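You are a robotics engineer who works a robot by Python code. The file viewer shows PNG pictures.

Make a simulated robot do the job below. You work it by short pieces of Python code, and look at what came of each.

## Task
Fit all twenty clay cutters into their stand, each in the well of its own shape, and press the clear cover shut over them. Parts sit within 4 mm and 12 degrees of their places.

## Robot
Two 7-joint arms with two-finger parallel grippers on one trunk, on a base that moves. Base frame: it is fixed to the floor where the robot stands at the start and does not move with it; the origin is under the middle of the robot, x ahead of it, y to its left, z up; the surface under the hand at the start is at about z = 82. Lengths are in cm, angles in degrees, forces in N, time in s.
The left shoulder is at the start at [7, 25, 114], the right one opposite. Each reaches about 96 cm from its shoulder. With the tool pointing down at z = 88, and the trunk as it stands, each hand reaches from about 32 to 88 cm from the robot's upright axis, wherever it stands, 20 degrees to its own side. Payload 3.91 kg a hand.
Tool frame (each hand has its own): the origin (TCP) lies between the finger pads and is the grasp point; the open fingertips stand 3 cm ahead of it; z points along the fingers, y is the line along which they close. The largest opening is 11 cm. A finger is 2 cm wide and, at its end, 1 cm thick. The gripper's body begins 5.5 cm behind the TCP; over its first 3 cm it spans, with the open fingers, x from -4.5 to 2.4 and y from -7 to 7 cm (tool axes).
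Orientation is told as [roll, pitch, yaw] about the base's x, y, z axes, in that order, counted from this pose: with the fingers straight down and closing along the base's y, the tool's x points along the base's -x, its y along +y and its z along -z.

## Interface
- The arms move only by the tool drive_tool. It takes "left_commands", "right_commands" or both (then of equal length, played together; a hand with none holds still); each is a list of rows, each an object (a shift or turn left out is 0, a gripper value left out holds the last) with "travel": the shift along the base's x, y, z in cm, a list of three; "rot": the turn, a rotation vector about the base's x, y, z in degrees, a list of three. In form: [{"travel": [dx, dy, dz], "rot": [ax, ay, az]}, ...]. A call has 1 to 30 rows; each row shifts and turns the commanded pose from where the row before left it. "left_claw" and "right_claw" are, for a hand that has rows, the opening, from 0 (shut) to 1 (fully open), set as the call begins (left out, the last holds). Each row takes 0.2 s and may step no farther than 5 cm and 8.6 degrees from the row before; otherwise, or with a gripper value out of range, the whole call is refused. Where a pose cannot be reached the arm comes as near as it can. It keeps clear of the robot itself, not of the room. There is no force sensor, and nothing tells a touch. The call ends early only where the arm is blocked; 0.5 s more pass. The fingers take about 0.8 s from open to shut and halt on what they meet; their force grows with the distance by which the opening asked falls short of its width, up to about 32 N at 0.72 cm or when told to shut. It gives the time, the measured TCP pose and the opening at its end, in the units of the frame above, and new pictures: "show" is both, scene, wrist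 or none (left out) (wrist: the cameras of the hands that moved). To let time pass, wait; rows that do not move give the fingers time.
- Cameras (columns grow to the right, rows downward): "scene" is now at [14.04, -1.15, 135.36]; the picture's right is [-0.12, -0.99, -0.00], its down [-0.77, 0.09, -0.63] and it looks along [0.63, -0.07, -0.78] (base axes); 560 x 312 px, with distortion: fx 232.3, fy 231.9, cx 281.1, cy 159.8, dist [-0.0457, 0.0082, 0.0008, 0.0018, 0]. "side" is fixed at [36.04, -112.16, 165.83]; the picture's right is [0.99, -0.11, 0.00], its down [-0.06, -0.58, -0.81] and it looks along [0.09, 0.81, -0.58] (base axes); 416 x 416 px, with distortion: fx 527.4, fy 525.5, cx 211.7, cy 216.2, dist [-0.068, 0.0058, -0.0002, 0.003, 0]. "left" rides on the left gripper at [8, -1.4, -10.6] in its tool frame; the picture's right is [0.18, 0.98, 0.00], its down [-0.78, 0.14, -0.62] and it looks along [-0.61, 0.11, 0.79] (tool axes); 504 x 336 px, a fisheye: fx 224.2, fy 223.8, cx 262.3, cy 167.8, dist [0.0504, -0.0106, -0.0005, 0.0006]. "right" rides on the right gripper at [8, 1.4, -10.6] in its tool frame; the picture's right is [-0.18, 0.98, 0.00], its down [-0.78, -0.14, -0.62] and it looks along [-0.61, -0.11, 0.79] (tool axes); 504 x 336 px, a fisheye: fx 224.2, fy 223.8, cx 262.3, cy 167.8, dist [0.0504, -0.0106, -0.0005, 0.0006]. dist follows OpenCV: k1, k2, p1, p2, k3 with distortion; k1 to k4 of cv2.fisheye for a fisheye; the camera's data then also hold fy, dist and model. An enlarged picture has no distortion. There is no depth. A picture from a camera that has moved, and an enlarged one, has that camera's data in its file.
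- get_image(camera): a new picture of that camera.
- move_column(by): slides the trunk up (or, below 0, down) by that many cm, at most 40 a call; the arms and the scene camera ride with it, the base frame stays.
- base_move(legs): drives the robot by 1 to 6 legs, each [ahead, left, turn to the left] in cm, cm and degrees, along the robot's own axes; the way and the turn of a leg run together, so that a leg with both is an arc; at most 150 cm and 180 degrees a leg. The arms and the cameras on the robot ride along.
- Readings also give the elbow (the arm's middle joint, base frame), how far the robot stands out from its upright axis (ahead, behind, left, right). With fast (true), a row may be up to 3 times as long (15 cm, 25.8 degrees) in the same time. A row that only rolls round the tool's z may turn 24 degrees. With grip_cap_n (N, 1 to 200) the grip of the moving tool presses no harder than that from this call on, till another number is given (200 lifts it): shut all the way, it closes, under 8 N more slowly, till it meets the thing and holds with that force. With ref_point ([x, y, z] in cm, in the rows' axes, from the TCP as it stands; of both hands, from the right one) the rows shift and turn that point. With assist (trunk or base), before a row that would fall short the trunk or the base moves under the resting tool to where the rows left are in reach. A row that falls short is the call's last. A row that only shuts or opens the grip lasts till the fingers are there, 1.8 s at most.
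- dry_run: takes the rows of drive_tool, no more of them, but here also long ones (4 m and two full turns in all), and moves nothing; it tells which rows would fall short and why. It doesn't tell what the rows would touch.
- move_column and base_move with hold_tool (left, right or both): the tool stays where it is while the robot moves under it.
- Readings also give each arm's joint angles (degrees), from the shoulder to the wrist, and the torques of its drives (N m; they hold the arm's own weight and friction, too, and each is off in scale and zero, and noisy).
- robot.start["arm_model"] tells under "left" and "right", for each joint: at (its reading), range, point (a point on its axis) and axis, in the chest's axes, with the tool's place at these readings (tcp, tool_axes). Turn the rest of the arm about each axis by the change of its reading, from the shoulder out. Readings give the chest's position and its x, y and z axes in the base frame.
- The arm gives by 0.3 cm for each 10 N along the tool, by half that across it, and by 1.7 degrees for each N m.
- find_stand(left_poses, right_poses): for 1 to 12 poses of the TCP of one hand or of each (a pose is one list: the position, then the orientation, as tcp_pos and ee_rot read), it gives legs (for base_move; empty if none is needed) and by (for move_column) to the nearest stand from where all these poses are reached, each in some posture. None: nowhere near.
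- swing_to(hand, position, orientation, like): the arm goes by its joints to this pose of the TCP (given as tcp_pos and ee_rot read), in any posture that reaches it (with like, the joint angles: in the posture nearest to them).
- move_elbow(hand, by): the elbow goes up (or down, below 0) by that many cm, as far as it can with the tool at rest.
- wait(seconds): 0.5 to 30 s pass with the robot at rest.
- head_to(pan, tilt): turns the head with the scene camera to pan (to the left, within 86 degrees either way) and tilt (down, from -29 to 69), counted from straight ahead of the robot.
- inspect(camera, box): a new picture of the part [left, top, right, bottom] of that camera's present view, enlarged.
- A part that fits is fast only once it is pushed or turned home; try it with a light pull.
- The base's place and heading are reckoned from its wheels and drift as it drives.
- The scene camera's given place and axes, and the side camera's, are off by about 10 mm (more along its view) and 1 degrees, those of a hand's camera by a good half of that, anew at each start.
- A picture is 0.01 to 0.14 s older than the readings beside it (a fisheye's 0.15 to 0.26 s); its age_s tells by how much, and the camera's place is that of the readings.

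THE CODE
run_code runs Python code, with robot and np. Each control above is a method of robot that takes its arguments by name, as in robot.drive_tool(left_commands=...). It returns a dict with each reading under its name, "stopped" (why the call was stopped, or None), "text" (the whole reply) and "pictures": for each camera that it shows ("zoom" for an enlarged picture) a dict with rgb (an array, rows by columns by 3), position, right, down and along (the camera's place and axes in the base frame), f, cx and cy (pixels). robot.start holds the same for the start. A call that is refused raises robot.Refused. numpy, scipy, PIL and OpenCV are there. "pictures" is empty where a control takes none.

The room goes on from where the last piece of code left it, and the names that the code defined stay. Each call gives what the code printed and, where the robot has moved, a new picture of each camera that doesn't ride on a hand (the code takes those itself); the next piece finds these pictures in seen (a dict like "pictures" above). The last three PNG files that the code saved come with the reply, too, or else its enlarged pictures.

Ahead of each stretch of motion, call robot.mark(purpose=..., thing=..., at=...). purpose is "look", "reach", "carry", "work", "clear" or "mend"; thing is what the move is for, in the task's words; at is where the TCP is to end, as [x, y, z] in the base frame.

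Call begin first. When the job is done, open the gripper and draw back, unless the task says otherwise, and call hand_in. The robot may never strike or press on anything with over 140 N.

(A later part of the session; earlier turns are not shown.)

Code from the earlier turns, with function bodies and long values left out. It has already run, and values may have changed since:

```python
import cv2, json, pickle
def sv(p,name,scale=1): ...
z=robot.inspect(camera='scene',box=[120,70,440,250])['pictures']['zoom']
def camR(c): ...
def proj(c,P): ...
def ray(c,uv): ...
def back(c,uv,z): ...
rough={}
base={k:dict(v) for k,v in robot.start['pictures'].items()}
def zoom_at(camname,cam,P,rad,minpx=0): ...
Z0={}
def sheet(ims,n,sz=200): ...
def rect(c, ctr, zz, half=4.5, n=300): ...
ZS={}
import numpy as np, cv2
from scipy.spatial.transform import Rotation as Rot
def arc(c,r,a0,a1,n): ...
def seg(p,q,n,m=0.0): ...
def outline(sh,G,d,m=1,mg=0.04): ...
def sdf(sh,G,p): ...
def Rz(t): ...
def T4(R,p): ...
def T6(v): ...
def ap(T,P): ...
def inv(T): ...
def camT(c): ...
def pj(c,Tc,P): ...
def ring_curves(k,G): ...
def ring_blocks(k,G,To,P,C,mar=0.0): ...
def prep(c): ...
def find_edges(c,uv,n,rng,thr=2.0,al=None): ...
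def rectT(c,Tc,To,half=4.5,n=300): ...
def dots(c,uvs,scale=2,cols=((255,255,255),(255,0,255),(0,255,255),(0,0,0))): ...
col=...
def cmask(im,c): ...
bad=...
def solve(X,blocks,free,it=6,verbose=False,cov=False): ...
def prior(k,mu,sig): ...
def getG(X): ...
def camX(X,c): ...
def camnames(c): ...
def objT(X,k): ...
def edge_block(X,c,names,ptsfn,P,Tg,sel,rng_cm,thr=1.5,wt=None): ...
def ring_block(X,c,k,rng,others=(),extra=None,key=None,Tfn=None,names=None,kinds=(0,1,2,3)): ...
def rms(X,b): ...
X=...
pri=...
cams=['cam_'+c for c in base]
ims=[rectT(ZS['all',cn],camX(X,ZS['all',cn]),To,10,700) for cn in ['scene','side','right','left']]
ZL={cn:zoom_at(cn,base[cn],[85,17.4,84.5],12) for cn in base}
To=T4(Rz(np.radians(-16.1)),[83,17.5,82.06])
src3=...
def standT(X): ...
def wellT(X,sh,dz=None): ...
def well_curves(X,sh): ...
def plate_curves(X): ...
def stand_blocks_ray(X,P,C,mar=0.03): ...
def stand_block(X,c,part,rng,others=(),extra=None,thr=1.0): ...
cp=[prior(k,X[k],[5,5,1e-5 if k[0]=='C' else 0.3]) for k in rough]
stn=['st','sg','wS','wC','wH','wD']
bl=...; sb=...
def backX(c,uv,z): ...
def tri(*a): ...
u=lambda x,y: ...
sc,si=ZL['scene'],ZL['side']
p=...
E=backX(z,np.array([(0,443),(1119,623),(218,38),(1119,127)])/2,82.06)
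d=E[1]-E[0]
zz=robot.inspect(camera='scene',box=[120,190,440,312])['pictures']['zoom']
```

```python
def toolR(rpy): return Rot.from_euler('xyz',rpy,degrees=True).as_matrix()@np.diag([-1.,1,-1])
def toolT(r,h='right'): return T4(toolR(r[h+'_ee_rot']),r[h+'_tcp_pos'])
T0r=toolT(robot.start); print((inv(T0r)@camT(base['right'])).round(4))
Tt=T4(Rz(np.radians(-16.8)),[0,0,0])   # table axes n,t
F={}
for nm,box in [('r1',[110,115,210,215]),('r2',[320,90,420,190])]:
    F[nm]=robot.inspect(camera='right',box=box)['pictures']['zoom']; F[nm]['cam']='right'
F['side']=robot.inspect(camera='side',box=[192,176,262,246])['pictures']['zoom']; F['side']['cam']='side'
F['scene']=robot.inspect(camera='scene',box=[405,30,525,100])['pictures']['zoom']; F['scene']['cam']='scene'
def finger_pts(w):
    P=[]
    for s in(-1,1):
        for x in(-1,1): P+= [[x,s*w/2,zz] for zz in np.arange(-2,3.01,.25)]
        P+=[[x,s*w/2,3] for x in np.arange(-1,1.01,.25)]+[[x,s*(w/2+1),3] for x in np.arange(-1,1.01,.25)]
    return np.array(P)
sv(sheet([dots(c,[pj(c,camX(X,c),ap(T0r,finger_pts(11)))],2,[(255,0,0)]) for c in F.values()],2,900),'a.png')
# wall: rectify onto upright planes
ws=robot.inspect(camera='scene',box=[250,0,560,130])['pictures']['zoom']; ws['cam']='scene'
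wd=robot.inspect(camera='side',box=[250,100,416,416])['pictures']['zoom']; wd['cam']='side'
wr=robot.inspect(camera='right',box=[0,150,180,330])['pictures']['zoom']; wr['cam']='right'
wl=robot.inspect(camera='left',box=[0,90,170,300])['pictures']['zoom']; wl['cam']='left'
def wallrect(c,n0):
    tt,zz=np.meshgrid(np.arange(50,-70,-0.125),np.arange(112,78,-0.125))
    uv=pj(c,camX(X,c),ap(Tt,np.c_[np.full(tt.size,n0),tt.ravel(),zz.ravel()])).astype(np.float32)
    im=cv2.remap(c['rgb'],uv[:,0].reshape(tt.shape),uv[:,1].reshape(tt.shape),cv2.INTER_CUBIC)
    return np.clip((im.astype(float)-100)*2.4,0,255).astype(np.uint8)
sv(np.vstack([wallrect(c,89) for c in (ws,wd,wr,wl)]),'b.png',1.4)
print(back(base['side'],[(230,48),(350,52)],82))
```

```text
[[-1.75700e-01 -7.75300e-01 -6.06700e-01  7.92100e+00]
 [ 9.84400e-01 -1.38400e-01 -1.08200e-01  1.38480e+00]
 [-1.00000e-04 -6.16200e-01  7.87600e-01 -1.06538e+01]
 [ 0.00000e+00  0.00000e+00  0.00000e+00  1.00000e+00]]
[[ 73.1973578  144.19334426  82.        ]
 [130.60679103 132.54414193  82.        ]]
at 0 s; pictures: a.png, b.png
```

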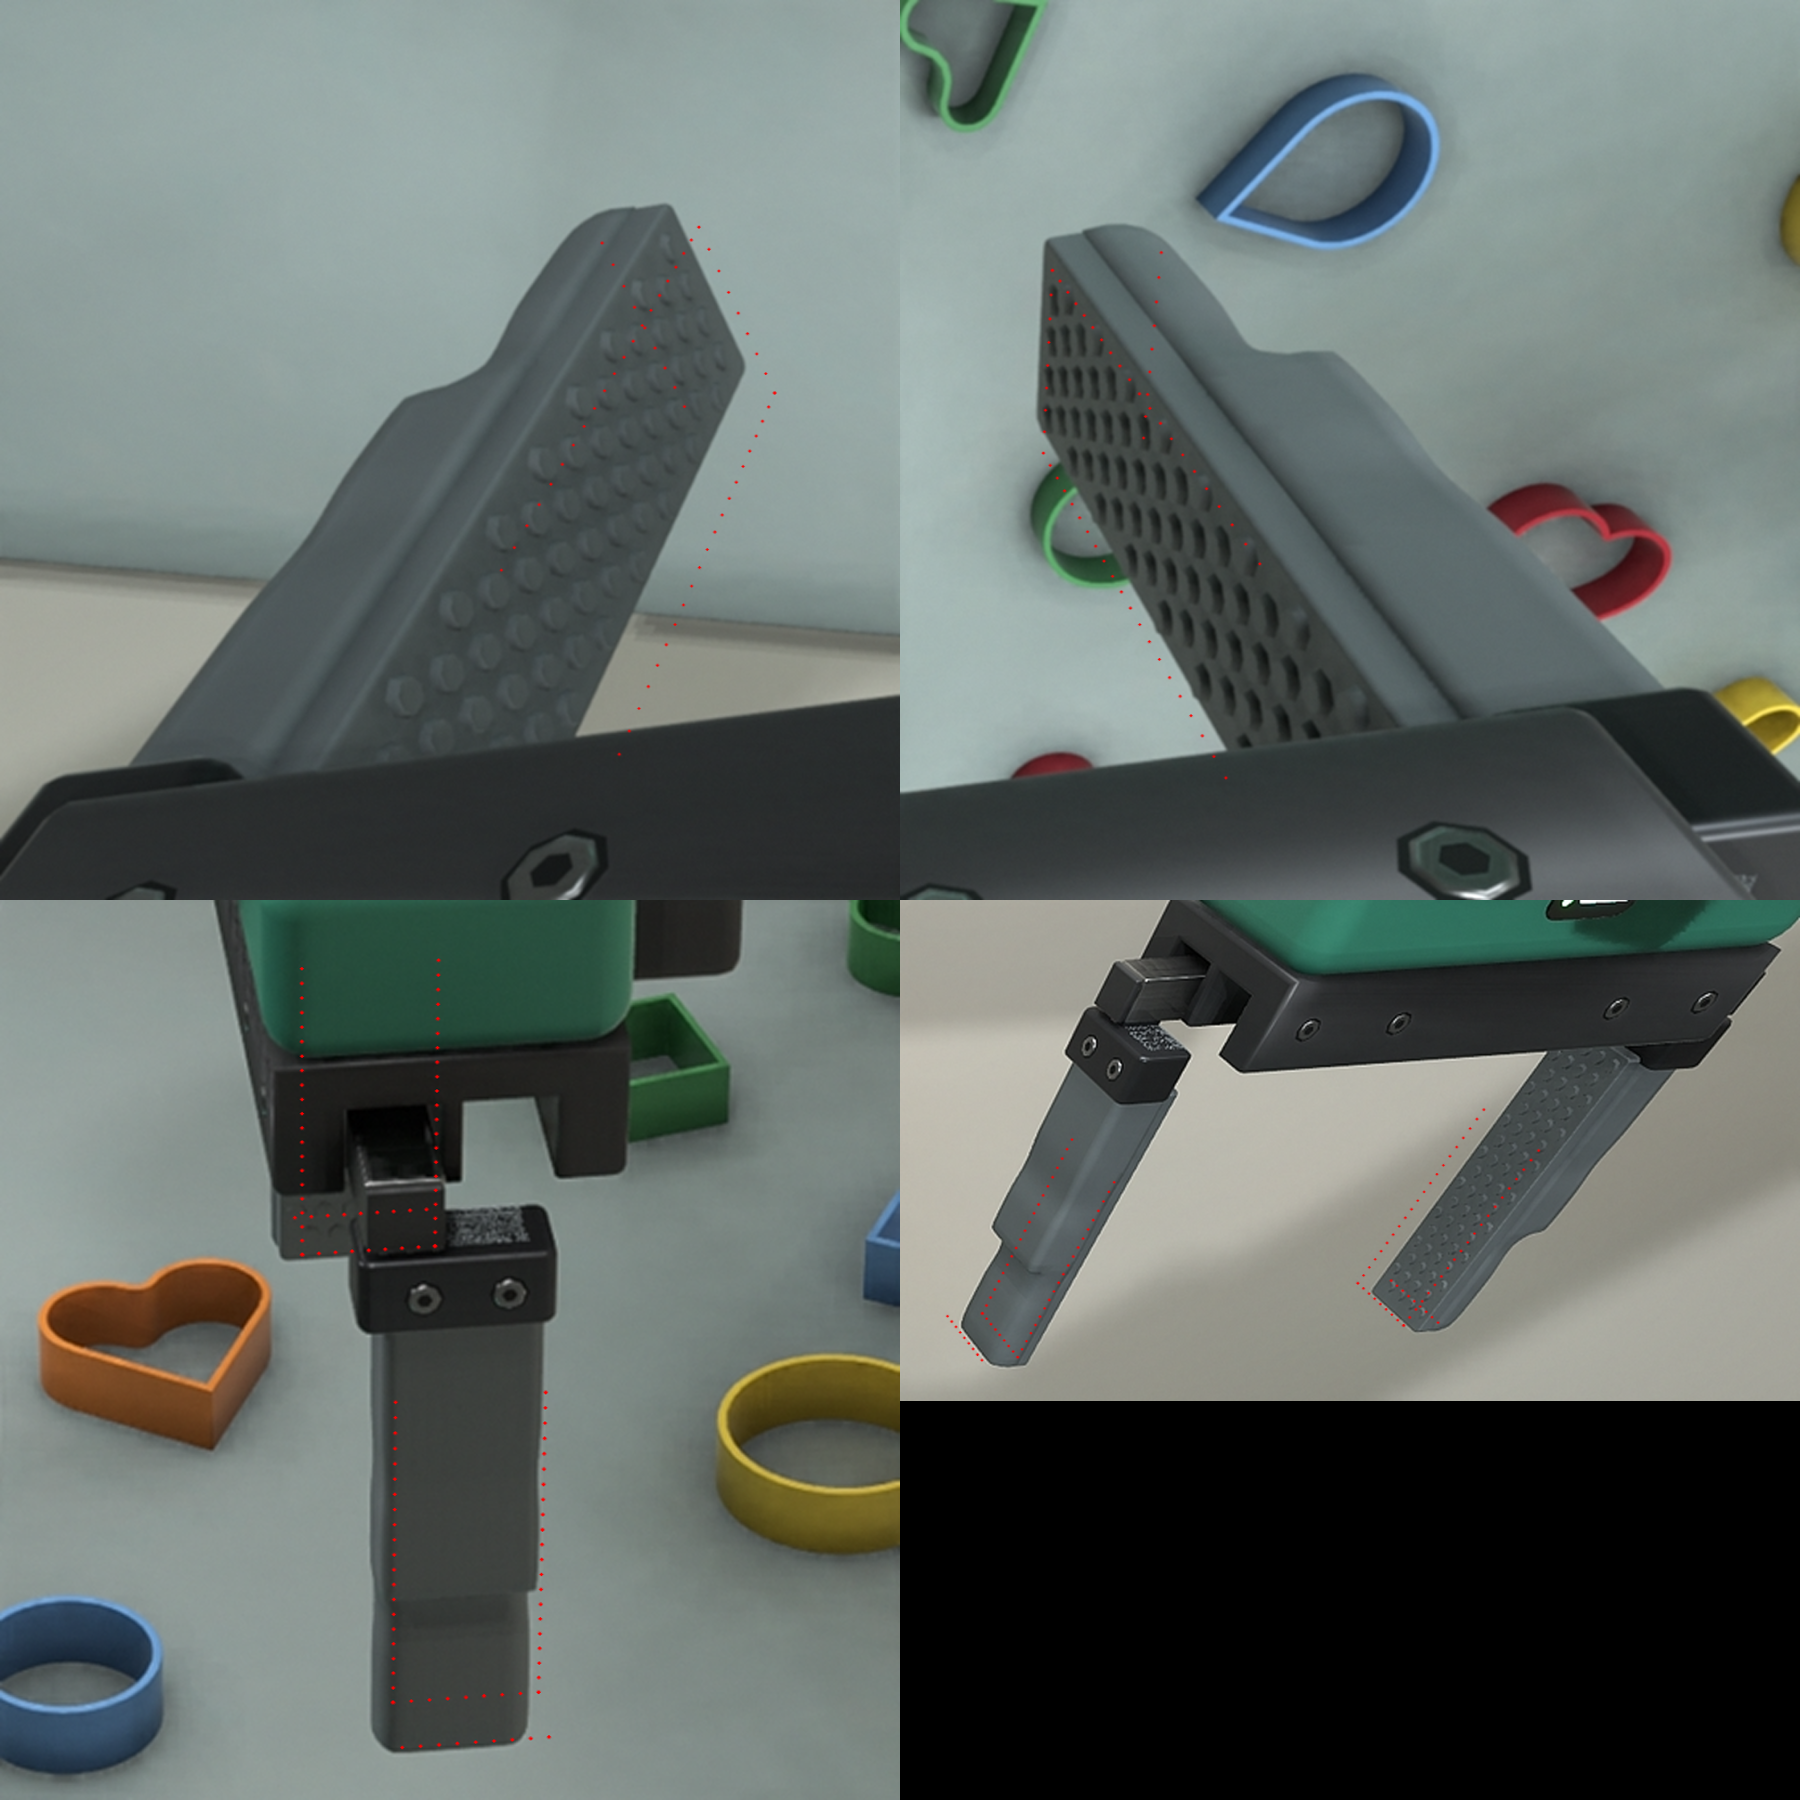

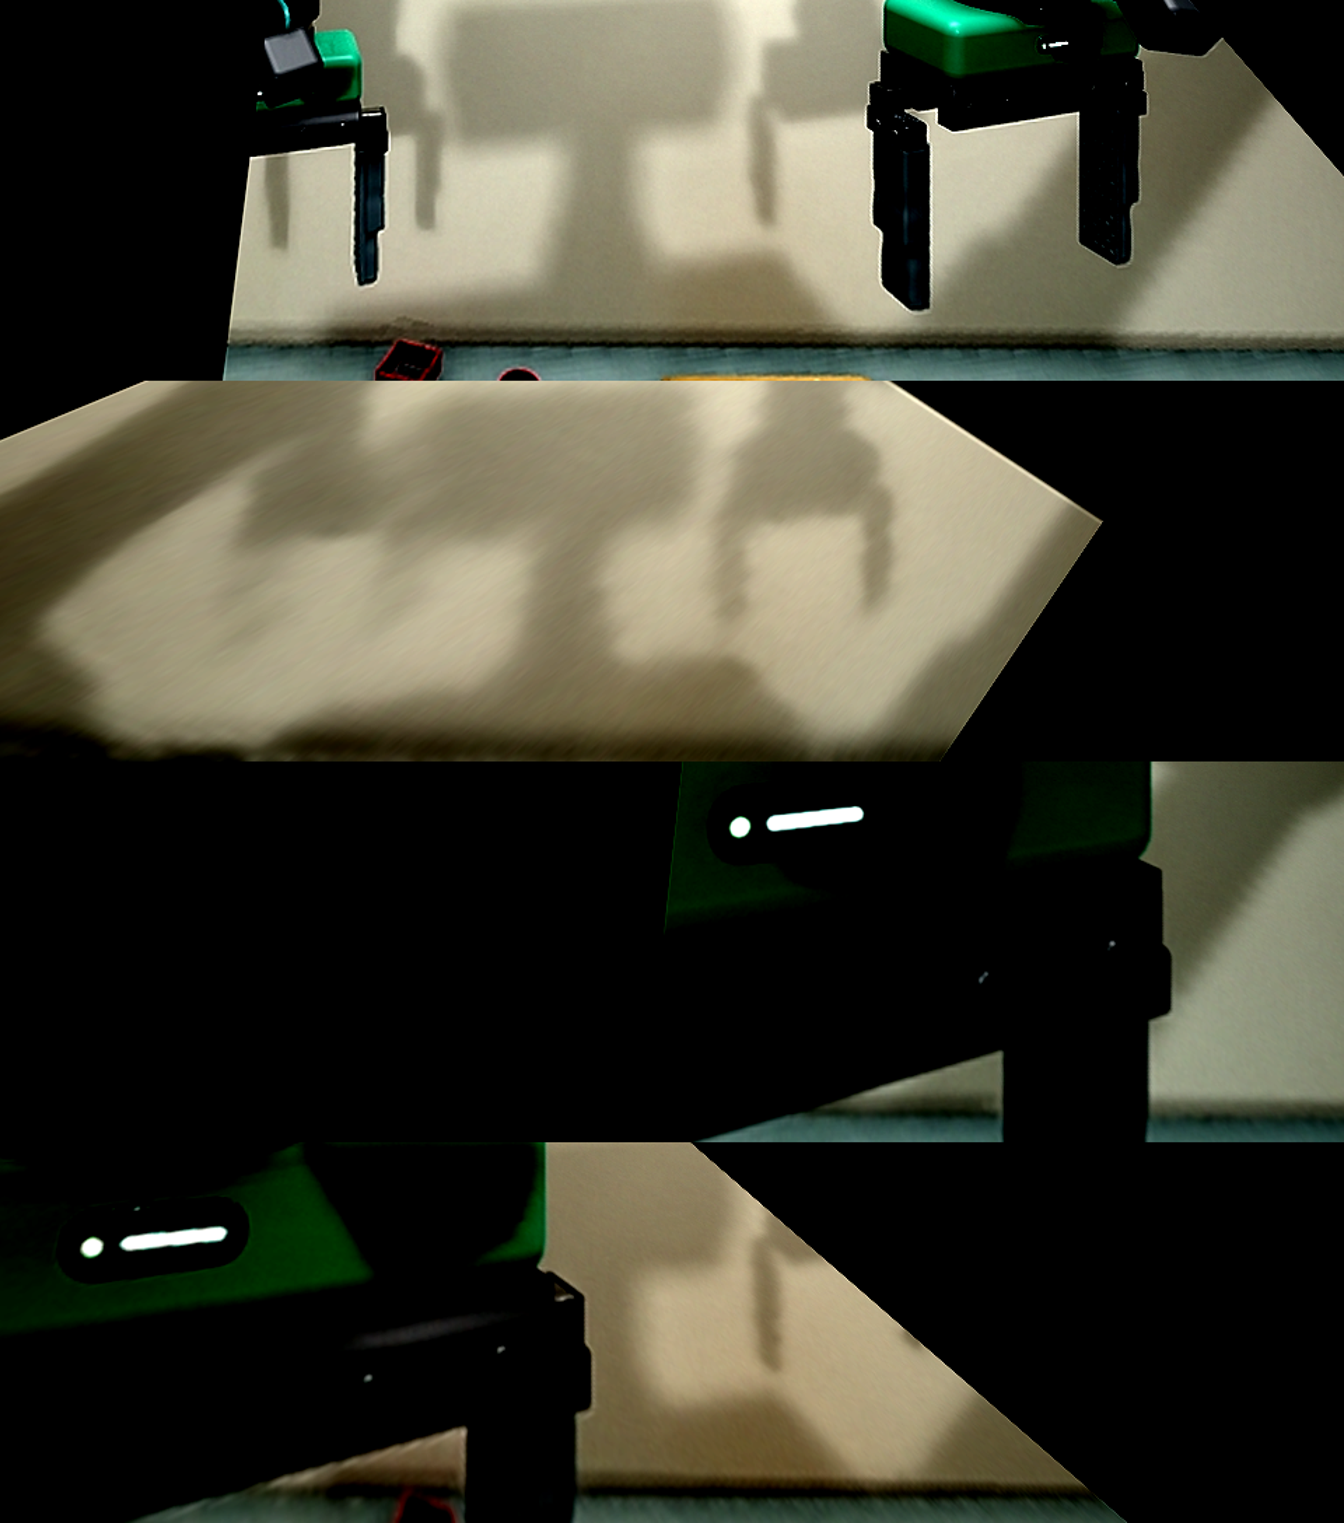

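```python
src4=r'''
def finger_edges(w,rho=0.025):
    P=[];T=[]
    for s in(-1,1):
        y=s*(w/2+rho)
        for zz in np.linspace(-1.0,2.7,20): P.append([-1+rho,y,zz]);T.append([0,0,1])
        for x in np.linspace(-.8,.8,14): P.append([x,y,3-rho]);T.append([1,0,0])
        for d in np.linspace(.1,.3,6): P.append([1-rho,s*(w/2+d),3-rho]);T.append([0,1,0])
    return np.array(P),np.array(T,float)
def viewT(X,c):
    """true tool pose at the picture"""
    T=c['Tt']
    if 'view' in c:
        v=X[c['view']]; R=Rot.from_rotvec(v[3:]).as_matrix(); o=c['tcp']; T=T4(R,o-R@o+v[:3])@T
    return T
def finger_block(X,c,w,rng,extra=None):
    P0,Tg=finger_edges(w); T=viewT(X,c); P=ap(T,P0); sel=np.ones(len(P),bool)
    if extra is not None: sel&=~extra(P,camX(X,c)[:3,3])
    b=edge_block(X,c,[],lambda X:ap(viewT(X,c),P0),P,Tg@T[:3,:3].T,sel,rng,2.0)
    if b: b[1].k='fing'
    return b
'''
open('vis4.py','w').write(src4); exec(src4)
for c in F.values(): c['Tt']=T0r
Xf={'cam_right':X['cam_right'].copy()}
def ptblock(c,P,uv,sig,names=()):
    uv=np.array(uv,float)
    return (camnames(c)+list(names),lambda X:((pj(c,camX(X,c),P)-uv)/sig).ravel(),0,1)
s=504/900
b0=[ptblock(F['r1'],ap(T0r,np.array([[.97,-5.52,2.97],[-.97,-5.52,2.97]])),np.array([(669,204),(745,368)])*s,1.5),
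    ptblock(F['r2'],ap(T0r,np.array([[.97,5.52,2.97],[-.97,5.52,2.97]])),np.array([(146,239),(137,417)])*s,1.5)]
solve(Xf,b0+[pri[3]],['cam_right'],it=10); print(Xf['cam_right'][:3].round(3),np.degrees(Xf['cam_right'][3:]).round(2),[b[1](Xf).round(1) for b in b0])
for rng in(0.1,0.07,0.05):
    fb=[finger_block(Xf,F[n],11.0,rng) for n in('r1','r2')]
    sd=solve(Xf,fb+[pri[3]],['cam_right'],it=10,cov=True); print(Xf['cam_right'][:3].round(3),np.degrees(Xf['cam_right'][3:]).round(2),[rms(Xf,b) for b in fb],sd)
sv(sheet([dots(F[n],[pj(F[n],camX(Xf,F[n]),ap(T0r,finger_pts(11)))],2,[(255,0,0)]) for n in('r1','r2')],2,900),'a.png')
print(X['cam_right'][:3].round(3),np.degrees(X['cam_right'][3:]).round(2))
```

```text
[0.173 0.469 0.443] [-0.32  0.19  0.24] [array([-0.2, -0.3,  0.4,  0.2]), array([-0.2, -0.7,  0.1,  1. ])]
[0.266 0.608 0.426] [ 0.18 -0.08  0.02] [0.004877791174670571, 0.0041562209204369215] {'cam_right': array([0.02020732, 0.02171853, 0.00426702, 0.00149832, 0.00122555,
       0.00030464])}
[0.265 0.608 0.427] [ 0.18 -0.07  0.03] [0.0061005454961609185, 0.003915354438800143] {'cam_right': array([0.02029895, 0.02180425, 0.00429427, 0.00150226, 0.00122958,
       0.00030329])}
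[0.262 0.609 0.427] [ 0.19 -0.06  0.03] [0.00556944487876268, 0.0036944332620652215] {'cam_right': array([0.02032679, 0.02183413, 0.00429449, 0.00150432, 0.00123109,
       0.00030327])}
[0.072 0.253 0.2  ] [-0.19 -0.01 -0.05]
at 0 s; pictures: a.png
```

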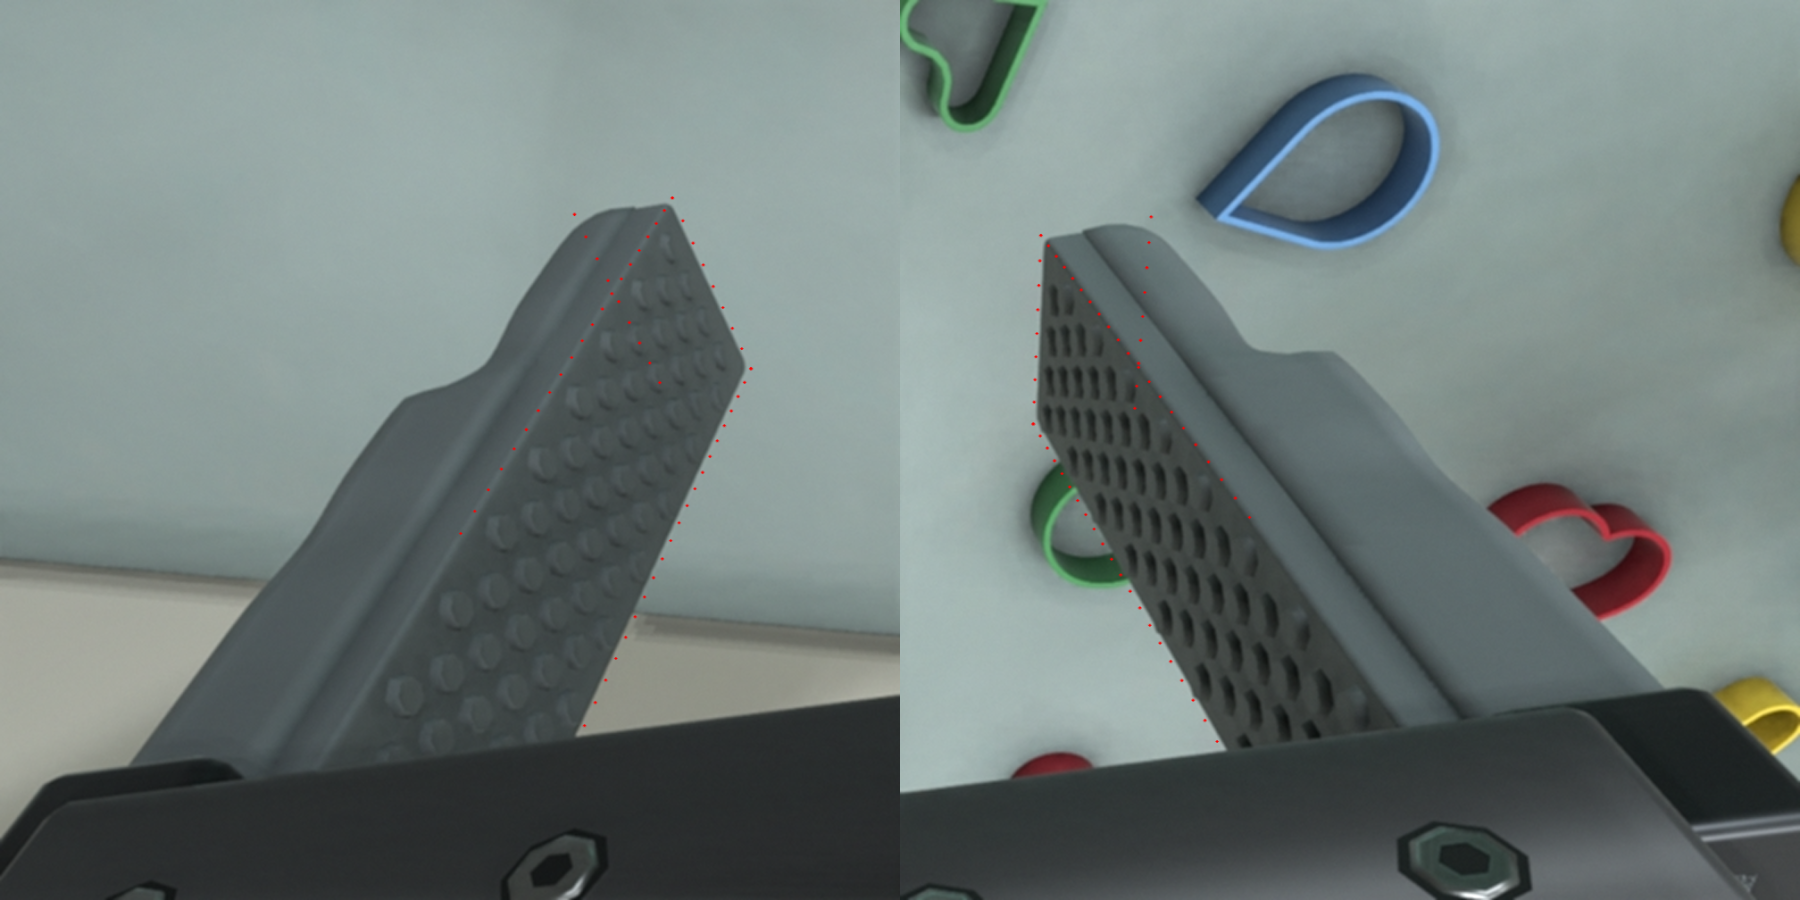

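```python
allfree=cams+list(rough)+['zt','g','gC','gS','gD','gH']+stn
solve(X,bl+sb+fb+pri+cp,allfree,it=12)
print(X['zt'],X['st'],[np.r_[X[c][:3],np.degrees(X[c][3:])].round(2) for c in cams]); G=getG(X); print({k:round(float(v),4) for k,v in G.items()})
knob0=tri((sc,u(865,300)),(si,u(621,548)))[0]; print('knob',knob0)
pickle.dump(X,open('X0.pkl','wb'))
al=np.degrees(G['Hal'])
# phi (hand yaw - cutter heading), lean
plan={'S4':(0,0),'S3':(0,0),'S2':(0,24),'S1':(0,0),'S0':(0,0),'C4':(0,12),'C3':(0,0),'C2':(0,0),'C1':(0,0),'C0':(0,0),
'D4':(30,0),'D3':(-30,0),'D2':(0,0),'D1':(30,0),'D0':(0,0),'H4':(-al,0),'H3':(al,0),'H2':(al,0),'H1':(-al,0),'H0':(-al,0)}
TIP=0.74
def grip_local(k):
    """tool pose in the cutter's frame, and width"""
    G=getG(X); phi,lean=plan[k]; d=int(k[1])*G['step']; sh=k[0]; g=np.zeros(2)
    if sh=='H':
        s=np.sign(phi); a=G['Hal']; uu=np.array([-np.sin(a),s*np.cos(a)]); g=np.array([0.7,-s*G['Hc']])+G['Hc']*np.cos(a)*uu; w=2*(G['Hr']-d)+2*G['Hc']*np.cos(a)
    else: w=2*(G[{'S':'Sa','C':'Cr','D':'Dr'}[sh]]-d)
    R=toolR([0,-lean,phi]); tip=np.r_[g,TIP+np.sin(np.radians(lean))*0.9]
    return T4(R,tip-3*R[:,2]),w
def cutT(k):
    v=X[k].copy()
    if k[0]=='C': v[2]=X['st'][2]
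    if k[0]=='S': v[2]=(v[2]+np.radians(47))%(np.pi/2)-np.radians(47)
    return T4(Rz(v[2]),[v[0],v[1],X['zt'][0]])
def rpy(T): return Rot.from_matrix(T[:3,:3]@np.diag([-1.,1,-1])).as_euler('xyz',degrees=True)
def fingfoot(T,w):
    return ap(T,np.array([[x,s*(w/2+y),3] for x in(-1,0,1) for y in(0,1.1) for s in(-1,1)]))
cov_c=np.array([84.9,17.8]); 
for k in plan:
    Tg,w=grip_local(k); Tp=cutT(k)@Tg; Tq=wellT(X,k[0])@Tg
    f=fingfoot(Tp,w+1.8); c1=min(((sdf(j[0],G,ap(inv(cutT(j)),f))+int(j[1])*G['step']).min(),j) for j in plan if j!=k)
    cc=(np.abs((f[:,:2]-cov_c)@Rz(np.radians(-23.9))[:2,:2]).max(1)-8.2).min()
    f=fingfoot(Tq,w+0.8); c2=min((sdf(j,G,ap(inv(wellT(X,j)),f)).min(),j) for j in 'SCHD' if j!=k[0])
    print(k,round(w,2),Tp[:3,3].round(1),rpy(Tp).round(0),rpy(Tq).round(0),Tp[:3,2].round(2),'clear',round(c1[0],1),c1[1],round(cc,1),round(c2[0],1),c2[1])
Bh=T4(Rz(np.radians(10)),[5.8,19.5,0])
def rows_long(Ts,T):
    out=[]
    for B in Ts:
        out.append({'travel':(B[:3,3]-T[:3,3]).tolist(),'rot':Rot.from_matrix(B[:3,:3]@T[:3,:3].T).as_rotvec(degrees=True).tolist()}); T=B
    return out
up=lambda T,d:T4(T[:3,:3],T[:3,3]+[0,0,d])
r=robot.dry_run(right_commands=rows_long([inv(Bh)@T for T in [up(cutT('S4')@grip_local('S4')[0],3),cutT('S4')@grip_local('S4')[0]]],T0r)); print(r['text']); print(r.keys())
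```

```text
[82.14983754] [ 66.55700353 -37.23420377  -0.29488385] [array([-0.46,  0.23,  0.72, -1.08, -0.24,  0.57]), array([ 0.27,  0.52,  0.42, -0.18, -0.08,  0.03]), array([-0.08,  0.23, -0.05, -0.19, -0.65, -0.41]), array([ 0.03,  0.17,  0.18,  0.6 , -0.18,  0.38])]
{'step': 0.2982, 't': 0.1838, 'h': 1.5579, 'Cr': 2.8261, 'Sa': 2.5761, 'Dr': 2.3788, 'Dal': 0.6314, 'Hr': 1.6947, 'Hc': 1.1828, 'Hal': 0.722}
knob [85.16564006 17.65087178 86.58336779]
S4 2.77 [ 50.8 -43.5  85.9] [  0.   0. -46.] [  0.   0. -17.] [ 0.  0. -1.] clear 10.3 C0 58.1 1.8 C
S3 3.36 [58.5 17.  85.9] [ 0.  0. 13.] [  0.   0. -17.] [ 0.  0. -1.] clear 4.0 D0 12.6 1.5 C
S2 3.96 [ 83.1 -11.3  86. ] [  0. -24. -37.] [  0. -24. -17.] [ 0.33 -0.24 -0.91] clear 3.8 C4 15.3 1.2 C
S1 4.56 [74.7 33.7 85.9] [ 0.  0. 41.] [  0.   0. -17.] [ 0.  0. -1.] clear 9.3 D4 3.3 0.9 C
S0 5.15 [65.8  9.3 85.9] [  0.   0. -30.] [  0.   0. -17.] [ 0.  0. -1.] clear 2.2 C1 4.3 0.7 C
C4 3.27 [ 78.4 -19.8  86. ] [ -0. -12. -17.] [ -0. -12. -17.] [ 0.2  -0.06 -0.98] clear 3.7 S2 25.0 1.8 S
C3 3.86 [43.6 -4.4 85.9] [  0.   0. -17.] [  0.   0. -17.] [ 0.  0. -1.] clear 5.4 H1 24.8 1.5 S
C2 4.46 [ 67.  -18.9  85.9] [  0.   0. -17.] [  0.   0. -17.] [ 0.  0. -1.] clear 7.9 H0 28.3 1.2 S
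C1 5.06 [60.4  1.6 85.9] [  0.   0. -17.] [  0.   0. -17.] [ 0.  0. -1.] clear 2.1 S0 11.9 0.9 S
C0 5.65 [ 40.5 -33.9  85.9] [  0.   0. -17.] [  0.   0. -17.] [ 0.  0. -1.] clear 4.7 D2 52.1 0.7 S
D4 2.37 [60.7 36.6 85.9] [  0.   0. -97.] [ 0.  0. 13.] [ 0.  0. -1.] clear 6.1 S1 18.3 2.1 C
D3 2.97 [66.  22.1 85.9] [ 0.  0. 78.] [  0.   0. -47.] [ 0.  0. -1.] clear 3.1 D0 7.2 1.8 H
D2 3.56 [ 32.4 -27.4  85.9] [  0.   0. -31.] [  0.   0. -17.] [ 0.  0. -1.] clear 6.5 C0 50.5 1.5 H
D1 4.16 [ 56.7 -13.5  85.9] [  0.   0. -49.] [ 0.  0. 13.] [ 0.  0. -1.] clear 5.6 H3 27.7 2.0 C
D0 4.76 [54.7 26.4 85.9] [  0.   0. -14.] [  0.   0. -17.] [ 0.  0. -1.] clear 3.6 D4 21.1 0.9 H
H4 2.78 [73.3  6.4 85.9] [ 0.  0. 89.] [  0.   0. -58.] [ 0.  0. -1.] clear 1.9 S0 4.7 2.8 S
H3 3.38 [ 51.3 -23.6  85.9] [  0.   0. -24.] [ 0.  0. 24.] [ 0.  0. -1.] clear 5.2 D1 39.6 2.4 D
H2 3.97 [79.9  3.  85.9] [   0.    0. -133.] [ 0.  0. 24.] [ 0.  0. -1.] clear 1.7 H4 5.1 2.3 D
H1 4.57 [46.3  7.  85.9] [ 0.  0. 63.] [  0.   0. -58.] [ 0.  0. -1.] clear 8.3 C1 18.4 2.2 S
H0 5.16 [71.2 -5.2 85.9] [  0.   0. 110.] [  0.   0. -58.] [ 0.  0. -1.] clear 4.7 H2 14.5 2.0 S
every row is in reach
dict_keys(['stopped', 'text', 'every row is in reach', 'pictures'])
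at 0 s; pictures: scene, side
```

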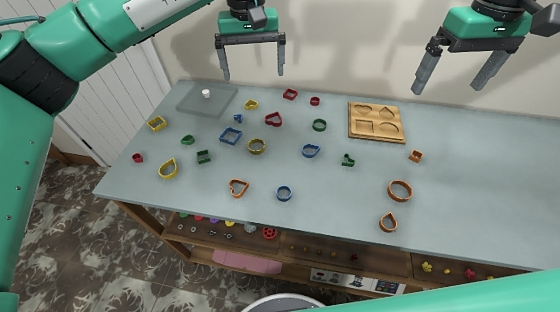

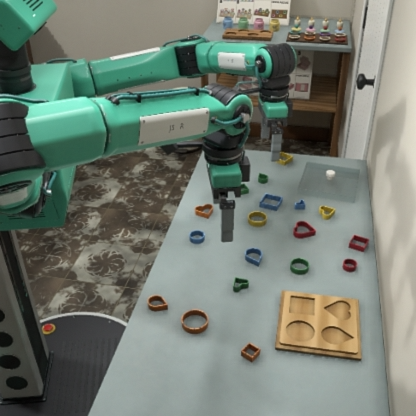

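```python
T0l=toolT(robot.start,'left'); Tpark=T4(toolR([0,0,35]),[44,40,109])
def dry(Ts,T,left=None):
    rows=rows_long(Ts,T); kw={}
    if left is not None:
        zero={'travel':[0,0,0]}
        kw['left_commands']=rows_long([left],T0l)+[zero]*len(rows); rows=[zero]+rows
    return robot.dry_run(right_commands=rows,**kw)['text']
def yawmid(A,B):
    a,b=rpy(A),rpy(B); return T4(toolR((a+b)/2),(A[:3,3]+B[:3,3])/2)
for k in plan:
    Tg,w=grip_local(k); Tp=cutT(k)@Tg; Tq=wellT(X,k[0])@Tg; Tw=up(wellT(X,k[0])@grip_local('S4')[0],5)
    Ts=[Tw,yawmid(Tw,up(Tp,5)),up(Tp,5),Tp,up(Tp,5),yawmid(up(Tq,5),up(Tp,5)),up(Tq,5),Tq]
    print(k,dry([inv(Bh)@T for T in Ts],T0r,Tpark))
Tk=T4(toolR([0,0,-24]),[85.2,17.7,87.7]); print(dry([inv(Bh)@T for T in [Tw,up(Tk,6),Tk]],T0r,Tpark))
```

```text
S4 every row is in reach
S3 right hand would fall short: row 4, 5, 6 (row 4: joint 1, 2 at its end (1 is at the shoulder); short by 2.8 cm and 2.0 degrees; another posture of the arm reaches the last pose; with assist the robot looks for a place from which the rows are in reach)
S2 every row is in reach
S1 right hand would fall short: row 4, 5, 6, 7 (row 4: joint 1, 2 at its end (1 is at the shoulder); short by 24.8 cm and 22.0 degrees; another posture of the arm reaches the last pose; with assist the robot looks for a place from which the rows are in reach)
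S0 right hand would fall short: row 5 (row 5: joint 1, 2 at its end (1 is at the shoulder); short by 0.7 cm and 0.0 degrees; another posture of the arm reaches the last pose; with assist the robot looks for a place from which the rows are in reach)
C4 every row is in reach
C3 right hand would fall short: row 4, 6 (row 4: joint 4 at its end (1 is at the shoulder); short by 2.3 cm and 0.0 degrees; another posture of the arm reaches the last pose; with assist the robot looks for a place from which the rows are in reach)
C2 every row is in reach
C1 every row is in reach
C0 every row is in reach
D4 right hand would fall short: row 4, 5, 6, 7 (row 4: joint 1, 2 at its end (1 is at the shoulder); short by 23.7 cm and 24.0 degrees; another posture of the arm reaches the last pose; with assist the robot looks for a place from which the rows are in reach)
D3 right hand would fall short: row 4, 5, 6, 7 (row 4: joint 1, 2 at its end (1 is at the shoulder); short by 10.4 cm and 16.0 degrees; another posture of the arm reaches the last pose; with assist the robot looks for a place from which the rows are in reach)
D2 every row is in reach
D1 every row is in reach
D0 right hand would fall short: row 4, 5, 6, 7 (row 4: joint 1, 2 at its end (1 is at the shoulder); short by 12.3 cm and 0.0 degrees; another posture of the arm reaches the last pose; with assist the robot looks for a place from which the rows are in reach)
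H4 right hand would fall short: row 5 (row 5: joint 1, 2 at its end (1 is at the shoulder); short by 3.5 cm and 0.0 degrees; another posture of the arm reaches the last pose; with assist the robot looks for a place from which the rows are in reach)
H3 every row is in reach
H2 right hand would fall short: row 4, 5, 6 (row 4: joint 1, 2 at its end (1 is at the shoulder); short by 2.4 cm and 7.0 degrees; another posture of the arm reaches the last pose; with assist the robot looks for a place from which the rows are in reach)
H1 every row is in reach
H0 every row is in reach
right hand would fall short: row 3, 4 (row 3: joint 1, 2 at its end (1 is at the shoulder); short by 17.8 cm and 2.0 degrees; another posture of the arm reaches the last pose; with assist the robot looks for a place from which the rows are in reach)
at 0 s; pictures: scene, side
```

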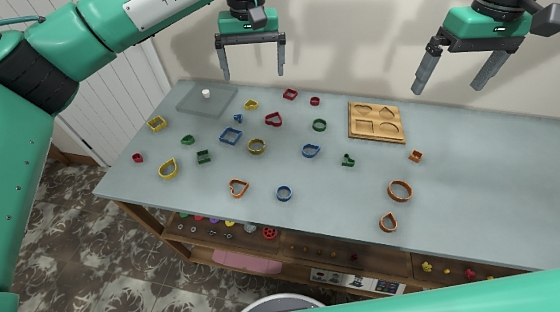

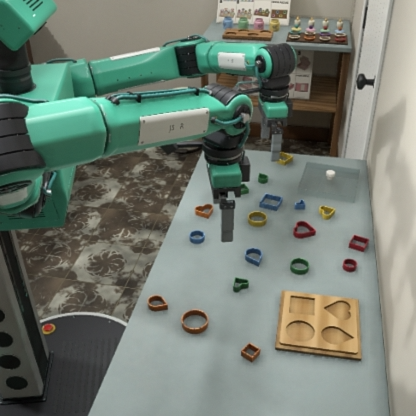

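```python
def yawT(T): 
    y=rpy(T)[2]; return y+360 if y<-90 else y
def rows_yaw(Ts,T,B):
    out=[]
    for N in Ts:
        a,b=rpy(T),rpy(N); a[2]=yawT(T); b[2]=yawT(N); n=int(abs(b[2]-a[2])//130)+1
        for i in range(1,n+1): out.append(inv(B)@T4(toolR(a+(b-a)*i/n),T[:3,3]+(N[:3,3]-T[:3,3])*i/n))
        T=N
    return out
def dryl(Ts,B):
    return robot.dry_run(left_commands=rows_long(rows_yaw(Ts,B@T0l,B),T0l))['text']
plan.update(H4=(al,0),H2=(al,0),H1=(al,0),H0=(al,0),D3=(0,0),D0=(25,0),D1=(30,0))
Bh=T4(Rz(np.radians(-35)),[-3,-11.5,0])
for k in plan:
    Tg,w=grip_local(k); Tp=cutT(k)@Tg; Tq=wellT(X,k[0])@Tg
    print(k,round(yawT(Tp)),round(yawT(Tq)),dryl([up(Tq,5),up(Tp,5),Tp,up(Tp,5),up(Tq,5),Tq],Bh)[:200])
for y in(-24,0,20):
    Tk=T4(toolR([0,0,y]),[85.2,17.7,87.7]); print(dryl([up(Tq,6),up(Tk,6),Tk,up(Tk,6),T4(toolR([0,0,y+7]),[66.5,-37.2,89])],Bh))
```

```text
S4 -46 -17 every row is in reach
S3 13 -17 every row is in reach
S2 -37 -17 every row is in reach
S1 41 -17 every row is in reach
S0 -30 -17 every row is in reach
C4 -17 -17 every row is in reach
C3 -17 -17 every row is in reach
C2 -17 -17 every row is in reach
C1 -17 -17 every row is in reach
C0 -17 -17 every row is in reach
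D4 263 13 every row is in reach
D3 108 -17 every row is in reach
D2 -31 -17 every row is in reach
D1 -49 13 every row is in reach
D0 11 8 every row is in reach
H4 171 24 every row is in reach
H3 -24 24 every row is in reach
H2 227 24 every row is in reach
H1 146 24 every row is in reach
H0 193 24 every row is in reach
left hand would fall short: row 2, 3, 4, 5 (row 2: joint 7 at its end (1 is at the shoulder); short by 5.4 cm and 5.0 degrees; another posture of the arm reaches the last pose; with assist the robot looks for a place from which the rows are in reach)
every row is in reach
every row is in reach
at 0 s; pictures: scene, side
```

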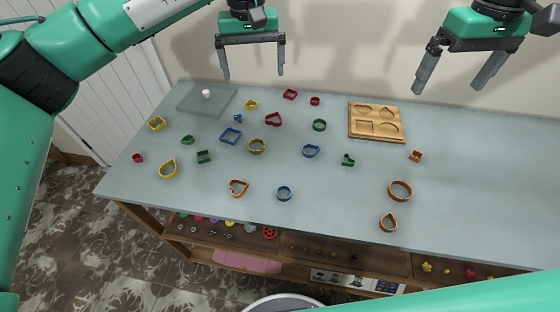

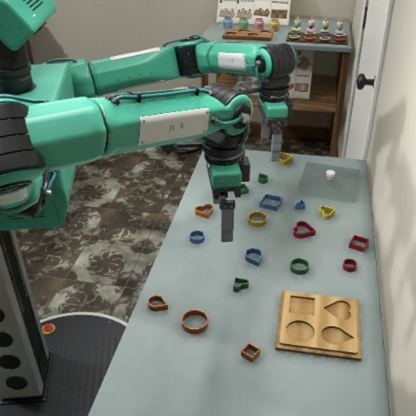

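```python
print((inv(T0l)@camT(base['left'])).round(4))
FL={}
for nm,box in [('l1',[105,95,205,195]),('l2',[315,122,415,222])]:
    FL[nm]=robot.inspect(camera='left',box=box)['pictures']['zoom']; FL[nm]['cam']='left'; FL[nm]['Tt']=T0l
sv(sheet([dots(c,[pj(c,camX(X,c),ap(T0l,finger_pts(11)))],2,[(255,0,0)]) for c in FL.values()],2,900),'a.png')
```

```text
[[ 1.78600e-01 -7.75600e-01 -6.05400e-01  7.90840e+00]
 [ 9.83900e-01  1.40300e-01  1.10400e-01 -1.40160e+00]
 [-7.00000e-04 -6.15400e-01  7.88200e-01 -1.05387e+01]
 [ 0.00000e+00  0.00000e+00  0.00000e+00  1.00000e+00]]
at 0 s; pictures: a.png
```

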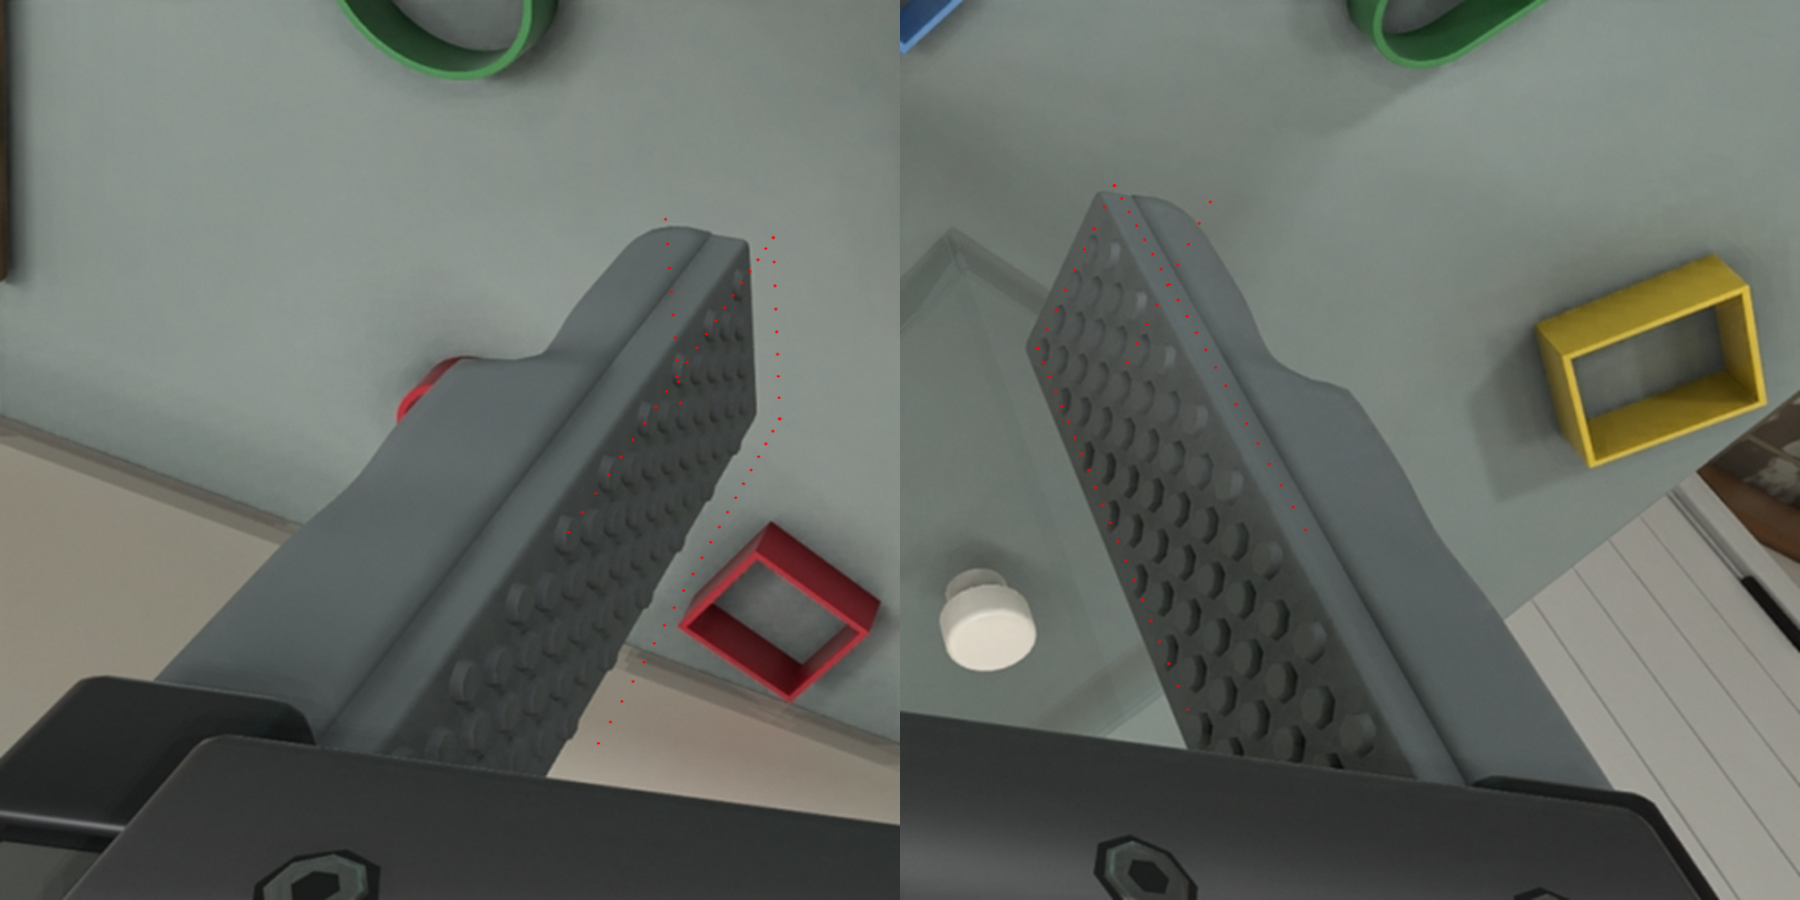

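```python
def mount(sy):
    a=np.array([-0.6060,sy*0.1093,0.7879]); a/=np.linalg.norm(a); r=np.array([a[1],-a[0],0]); r/=np.linalg.norm(r)
    return T4(np.c_[r,np.cross(a,r),a],[7.95,-sy*1.4,-10.6])
M={'left':mount(1),'right':mount(-1)}; print(M['left'].round(4))
for c in list(FL.values())+[F['r1'],F['r2']]: c['Tt']=camT(c)@inv(M[c['cam']])
Xf={'cam_left':X['cam_left'].copy()}; Tl=FL['l1']['Tt']
b0=[ptblock(FL['l1'],ap(Tl,np.array([[.97,-5.52,2.97],[-.97,-5.52,2.97]])),np.array([(748,241),(756,413)])*s,1.5) if False else None]
s9=504/900
b0=[ptblock(FL['l1'],ap(Tl,np.array([[.97,-5.52,2.97],[-.97,-5.52,2.97]])),np.array([(748,241),(756,413)])*s9,1.5),
    ptblock(FL['l2'],ap(Tl,np.array([[.97,5.52,2.97],[-.97,5.52,2.97]])),np.array([(200,192),(126,349)])*s9,1.5)]
solve(Xf,b0+[pri[2]],['cam_left'],it=10)
for rng in(0.1,0.07,0.05):
    fbl=[finger_block(Xf,FL[n],11.0,rng) for n in('l1','l2')]
    solve(Xf,fbl+[pri[2]],['cam_left'],it=10); print(Xf['cam_left'][:3].round(3),np.degrees(Xf['cam_left'][3:]).round(2),[rms(Xf,b) for b in fbl])
print(X['cam_left'][:3].round(3),np.degrees(X['cam_left'][3:]).round(2))
X['cam_left']=Xf['cam_left'].copy()
Xf['cam_right']=X['cam_right']; fb=[finger_block(X,F[n],11.0,0.12) for n in('r1','r2')]; solve(X,fb+[pri[3]],['cam_right'],it=10); fb=[finger_block(X,F[n],11.0,0.05) for n in('r1','r2')]
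solve(X,bl+sb+fb+fbl+pri+cp,allfree,it=20)
print(X['zt'],X['st'],{c:np.r_[X[c][:3],np.degrees(X[c][3:])].round(2) for c in cams}); G=getG(X); print({k:round(float(v),4) for k,v in G.items()})
print([rms(X,b) for b in fb+fbl],np.median([rms(X,b) for b in bl]))
knob0=tri((sc,u(865,300)),(si,u(621,548)))[0]; print('knob',knob0)
pickle.dump(X,open('X0.pkl','wb'))
th=np.radians(-35); A=np.array([[np.sin(th),-(1-np.cos(th))],[1-np.cos(th),np.sin(th)]])/th
leg=np.linalg.solve(A,[-3.05,-11.4]); print('leg',leg)
```

```text
[[  0.1775  -0.7754  -0.606    7.95  ]
 [  0.9841   0.1399   0.1093  -1.4   ]
 [  0.      -0.6158   0.7879 -10.6   ]
 [  0.       0.       0.       1.    ]]
[0.09  0.302 0.059] [ 0.15 -0.54 -0.41] [0.003740892272867613, 0.0034426853491865256]
[0.088 0.297 0.059] [ 0.13 -0.53 -0.41] [0.004230244264835098, 0.0038543866121495294]
[0.089 0.3   0.059] [ 0.14 -0.53 -0.41] [0.00422188454729795, 0.003575595257093539]
[-0.08   0.225 -0.053] [-0.19 -0.65 -0.41]
[81.89668884] [ 66.75251401 -37.23375376  -0.29243101] {'cam_scene': array([-0.57,  0.37,  0.58, -1.08, -0.29,  0.46]), 'cam_right': array([ 0.26,  0.57,  0.44, -0.15, -0.02, -0.09]), 'cam_left': array([ 0.1 ,  0.23,  0.04, -0.2 , -0.59, -0.53]), 'cam_side': array([ 0.33,  0.24, -0.34,  0.59, -0.31,  0.31])}
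{'step': 0.2998, 't': 0.1849, 'h': 1.5666, 'Cr': 2.842, 'Sa': 2.5897, 'Dr': 2.3914, 'Dal': 0.6312, 'Hr': 1.7039, 'Hc': 1.189, 'Hal': 0.7219}
[0.006443783618619955, 0.019372197800950133, 0.014967002246343866, 0.003665804299170084] 0.008612330867427615
knob [85.31648487 17.99208937 86.35283841]
leg [  0.52737091 -11.97484647]
at 0 s; pictures: none, as the robot has not moved
```

```python
robot.mark(purpose='reach',thing='smallest square cutter',at=[48.1,-47.1,108.1])
r=robot.base_move(legs=[[0.5,-12.0,-35.0]]); print(r['text']); last=r
```

```text
clock: 2.4
left_tcp_pos: [48.2, -46.68, 108.0]
left_ee_rot: [0.3, 0.0, -34.7]
left_grip_width: 11.02
left_joint angles: [95.3, 13.6, -77.6, 79.7, -87.3, 104.3, -113.0]
left_joint torques: [30.26, 0.49, 11.44, -1.69, 0.15, 0.26, 0.02]
left_elbow: [53.32, -10.93, 118.2]
right_tcp_pos: [15.26, -66.22, 112.5]
right_ee_rot: [0.1, 0.1, -34.7]
right_grip_width: 10.99
right_joint angles: [-16.9, 128.3, 26.9, 117.0, 125.2, -78.5, 38.1]
right_joint torques: [12.36, 12.15, 7.28, -4.79, 0.11, 0.1, 0.05]
right_elbow: [-21.77, -66.44, 137.96]
trunk travel left (down, up): [-57.5, 36.5]
robot x, y, heading: [-2.75, -11.14, -34.6]
stands out: [67.5, 29.0, 40.0, 64.9]
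chest position: [-2.83, -11.75, 114.05]
chest axes: [[0.8222, -0.5693, -0.0036], [0.5693, 0.8222, 0.0018], [0.0019, -0.0035, 1.0]]
head pan, tilt: [-6.6, 50.7]
at 2 s; pictures: scene, side
```

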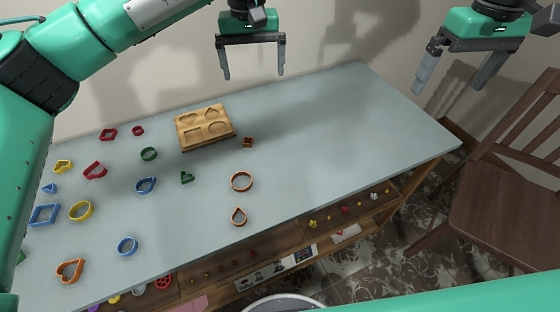

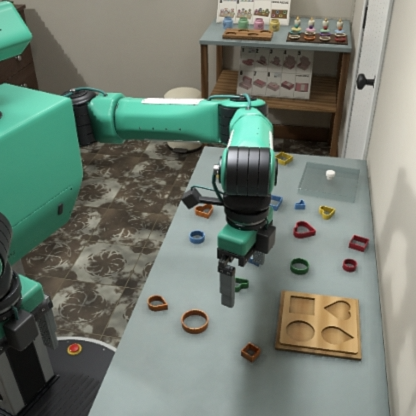

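```python
nview=[0]
def shot(cn='left'):
    r=robot.get_image(camera=cn); c=r['pictures'][cn]; c['cam']=cn
    if cn in M: c['Tt']=camT(c)@inv(M[cn])
    return c
def newview(c):
    nview[0]+=1; v='v%d'%nview[0]; X[v]=np.zeros(6); c['view']=v; c['tcp']=c['Tt'][:3,3].copy() if 'Tt' in c else np.array(c['position']); return v
def corr(c):
    d=dict(c); T=camX(X,c); d.update(position=T[:3,3],right=T[:3,0],down=T[:3,1],along=T[:3,2]); return d
def zoom_pts(full,pts,mar=3,square=True):
    uv=proj(corr(full),pts); H,W=full['rgb'].shape[:2]
    lo=uv.min(0)-mar; hi=uv.max(0)+mar
    box=[int(max(0,lo[0])),int(max(0,lo[1])),int(min(W,hi[0]+1)),int(min(H,hi[1]+1))]
    if box[2]-box[0]<10 or box[3]-box[1]<10: return None
    p=robot.inspect(camera=full['cam'],box=box)['pictures']['zoom']
    for a in('cam','Tt','view','tcp'):
        if a in full: p[a]=full[a]
    return p
def ringpts(k,To,mar=0.4):
    G=getG(X); P,_=outline(k[0],G,int(k[1])*G['step']); _,N=outline(k[0],G,int(k[1])*G['step']); P=P+mar*N
    return ap(To,np.r_[np.c_[P,np.zeros(len(P))],np.c_[P,np.full(len(P),G['h'])]])
def coarse(c,k,To,search=1.0,angs=(0,),hide=None):
    """shift (in To's axes) and turn that best fit the colour silhouette"""
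    G=getG(X); Tc=camX(X,c); px=0.04; n=int(2*(4.8+search)/px)//2*2; half=n*px/2; m0=int(search/px)
    Tp=To@T4(np.eye(3),[0,0,G['h']]); m=cmask(rectT(c,Tc,Tp,half,n),col[k]).astype(np.float32)
    g=(np.arange(n)+0.5)*px-half; g=g[m0:n-m0]; nn=len(g)
    P=ap(Tp,np.c_[(-g[:,None]+0*g[None]).ravel(),(-g[None]+0*g[:,None]).ravel(),np.zeros(nn*nn)])
    C=Tc[:3,3]; hc=ap(inv(Tp),C[None])[0,2]; P2=C+(P-C)*(hc+G['h']+.01)/hc; best=None
    for a in angs:
        t=ring_blocks(k,G,To@T4(Rz(np.radians(a)),[0,0,0]),P2,C).reshape(nn,nn).astype(np.float32)
        r=cv2.matchTemplate(m,t-0.5,cv2.TM_CCORR)*2-t.sum()*0; j=np.unravel_index(r.argmax(),r.shape); sc_=r.max()/t.sum()
        if best is None or sc_>best[0]: best=(sc_,-(j[0]-m0)*px,-(j[1]-m0)*px,a)
    return best
X['st0']=X['st'].copy()
f1=shot('left'); v1=newview(f1); f2=shot('scene'); v2=newview(f2); sv(f1,'a.png',2)
V1={}
for full,ks in((f1,['S4','C0','H3','D1','C2']),(f2,['S4','C0','H3','D2','C3','C2','H0','C1','H1'])):
    for k in ks:
        c=zoom_pts(full,ringpts(k,objT(X,k),1.3))
        if c is not None: V1[k,full['cam']]=c; b=coarse(c,k,objT(X,k),1.2); c['co']=b; print(k,full['cam'],round(b[0],2),(objT(X,k)[:2,:2]@np.array(b[1:3])).round(2))
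print(inv(toolT(last,'left'))@f1['Tt'])
```

```text
S4 left 0.51 [-0.14  0.14]
C0 left 0.5 [-0.12  0.2 ]
H3 left 0.89 [-0.12  0.17]
D1 left 0.96 [-0.04  0.2 ]
C2 left 0.95 [-0.04  0.16]
S4 scene 0.68 [-0.22  0.17]
C0 scene 0.96 [-0.16  0.2 ]
H3 scene 0.93 [-0.12  0.17]
D2 scene 0.89 [-0.15  0.23]
C3 scene 0.97 [-0.08  0.2 ]
C2 scene 0.95 [-0.12  0.12]
H0 scene 0.96 [-0.09  0.09]
C1 scene 0.97 [-0.08  0.16]
H1 scene 0.97 [-0.05  0.19]
[[ 0.99999129  0.00101648  0.00404814 -0.06515965]
 [-0.00101239  0.99999897 -0.00101462  0.11086739]
 [-0.00404917  0.00101051  0.99999129 -0.0033682 ]
 [ 0.          0.          0.          1.        ]]
at 2 s; pictures: a.png
```

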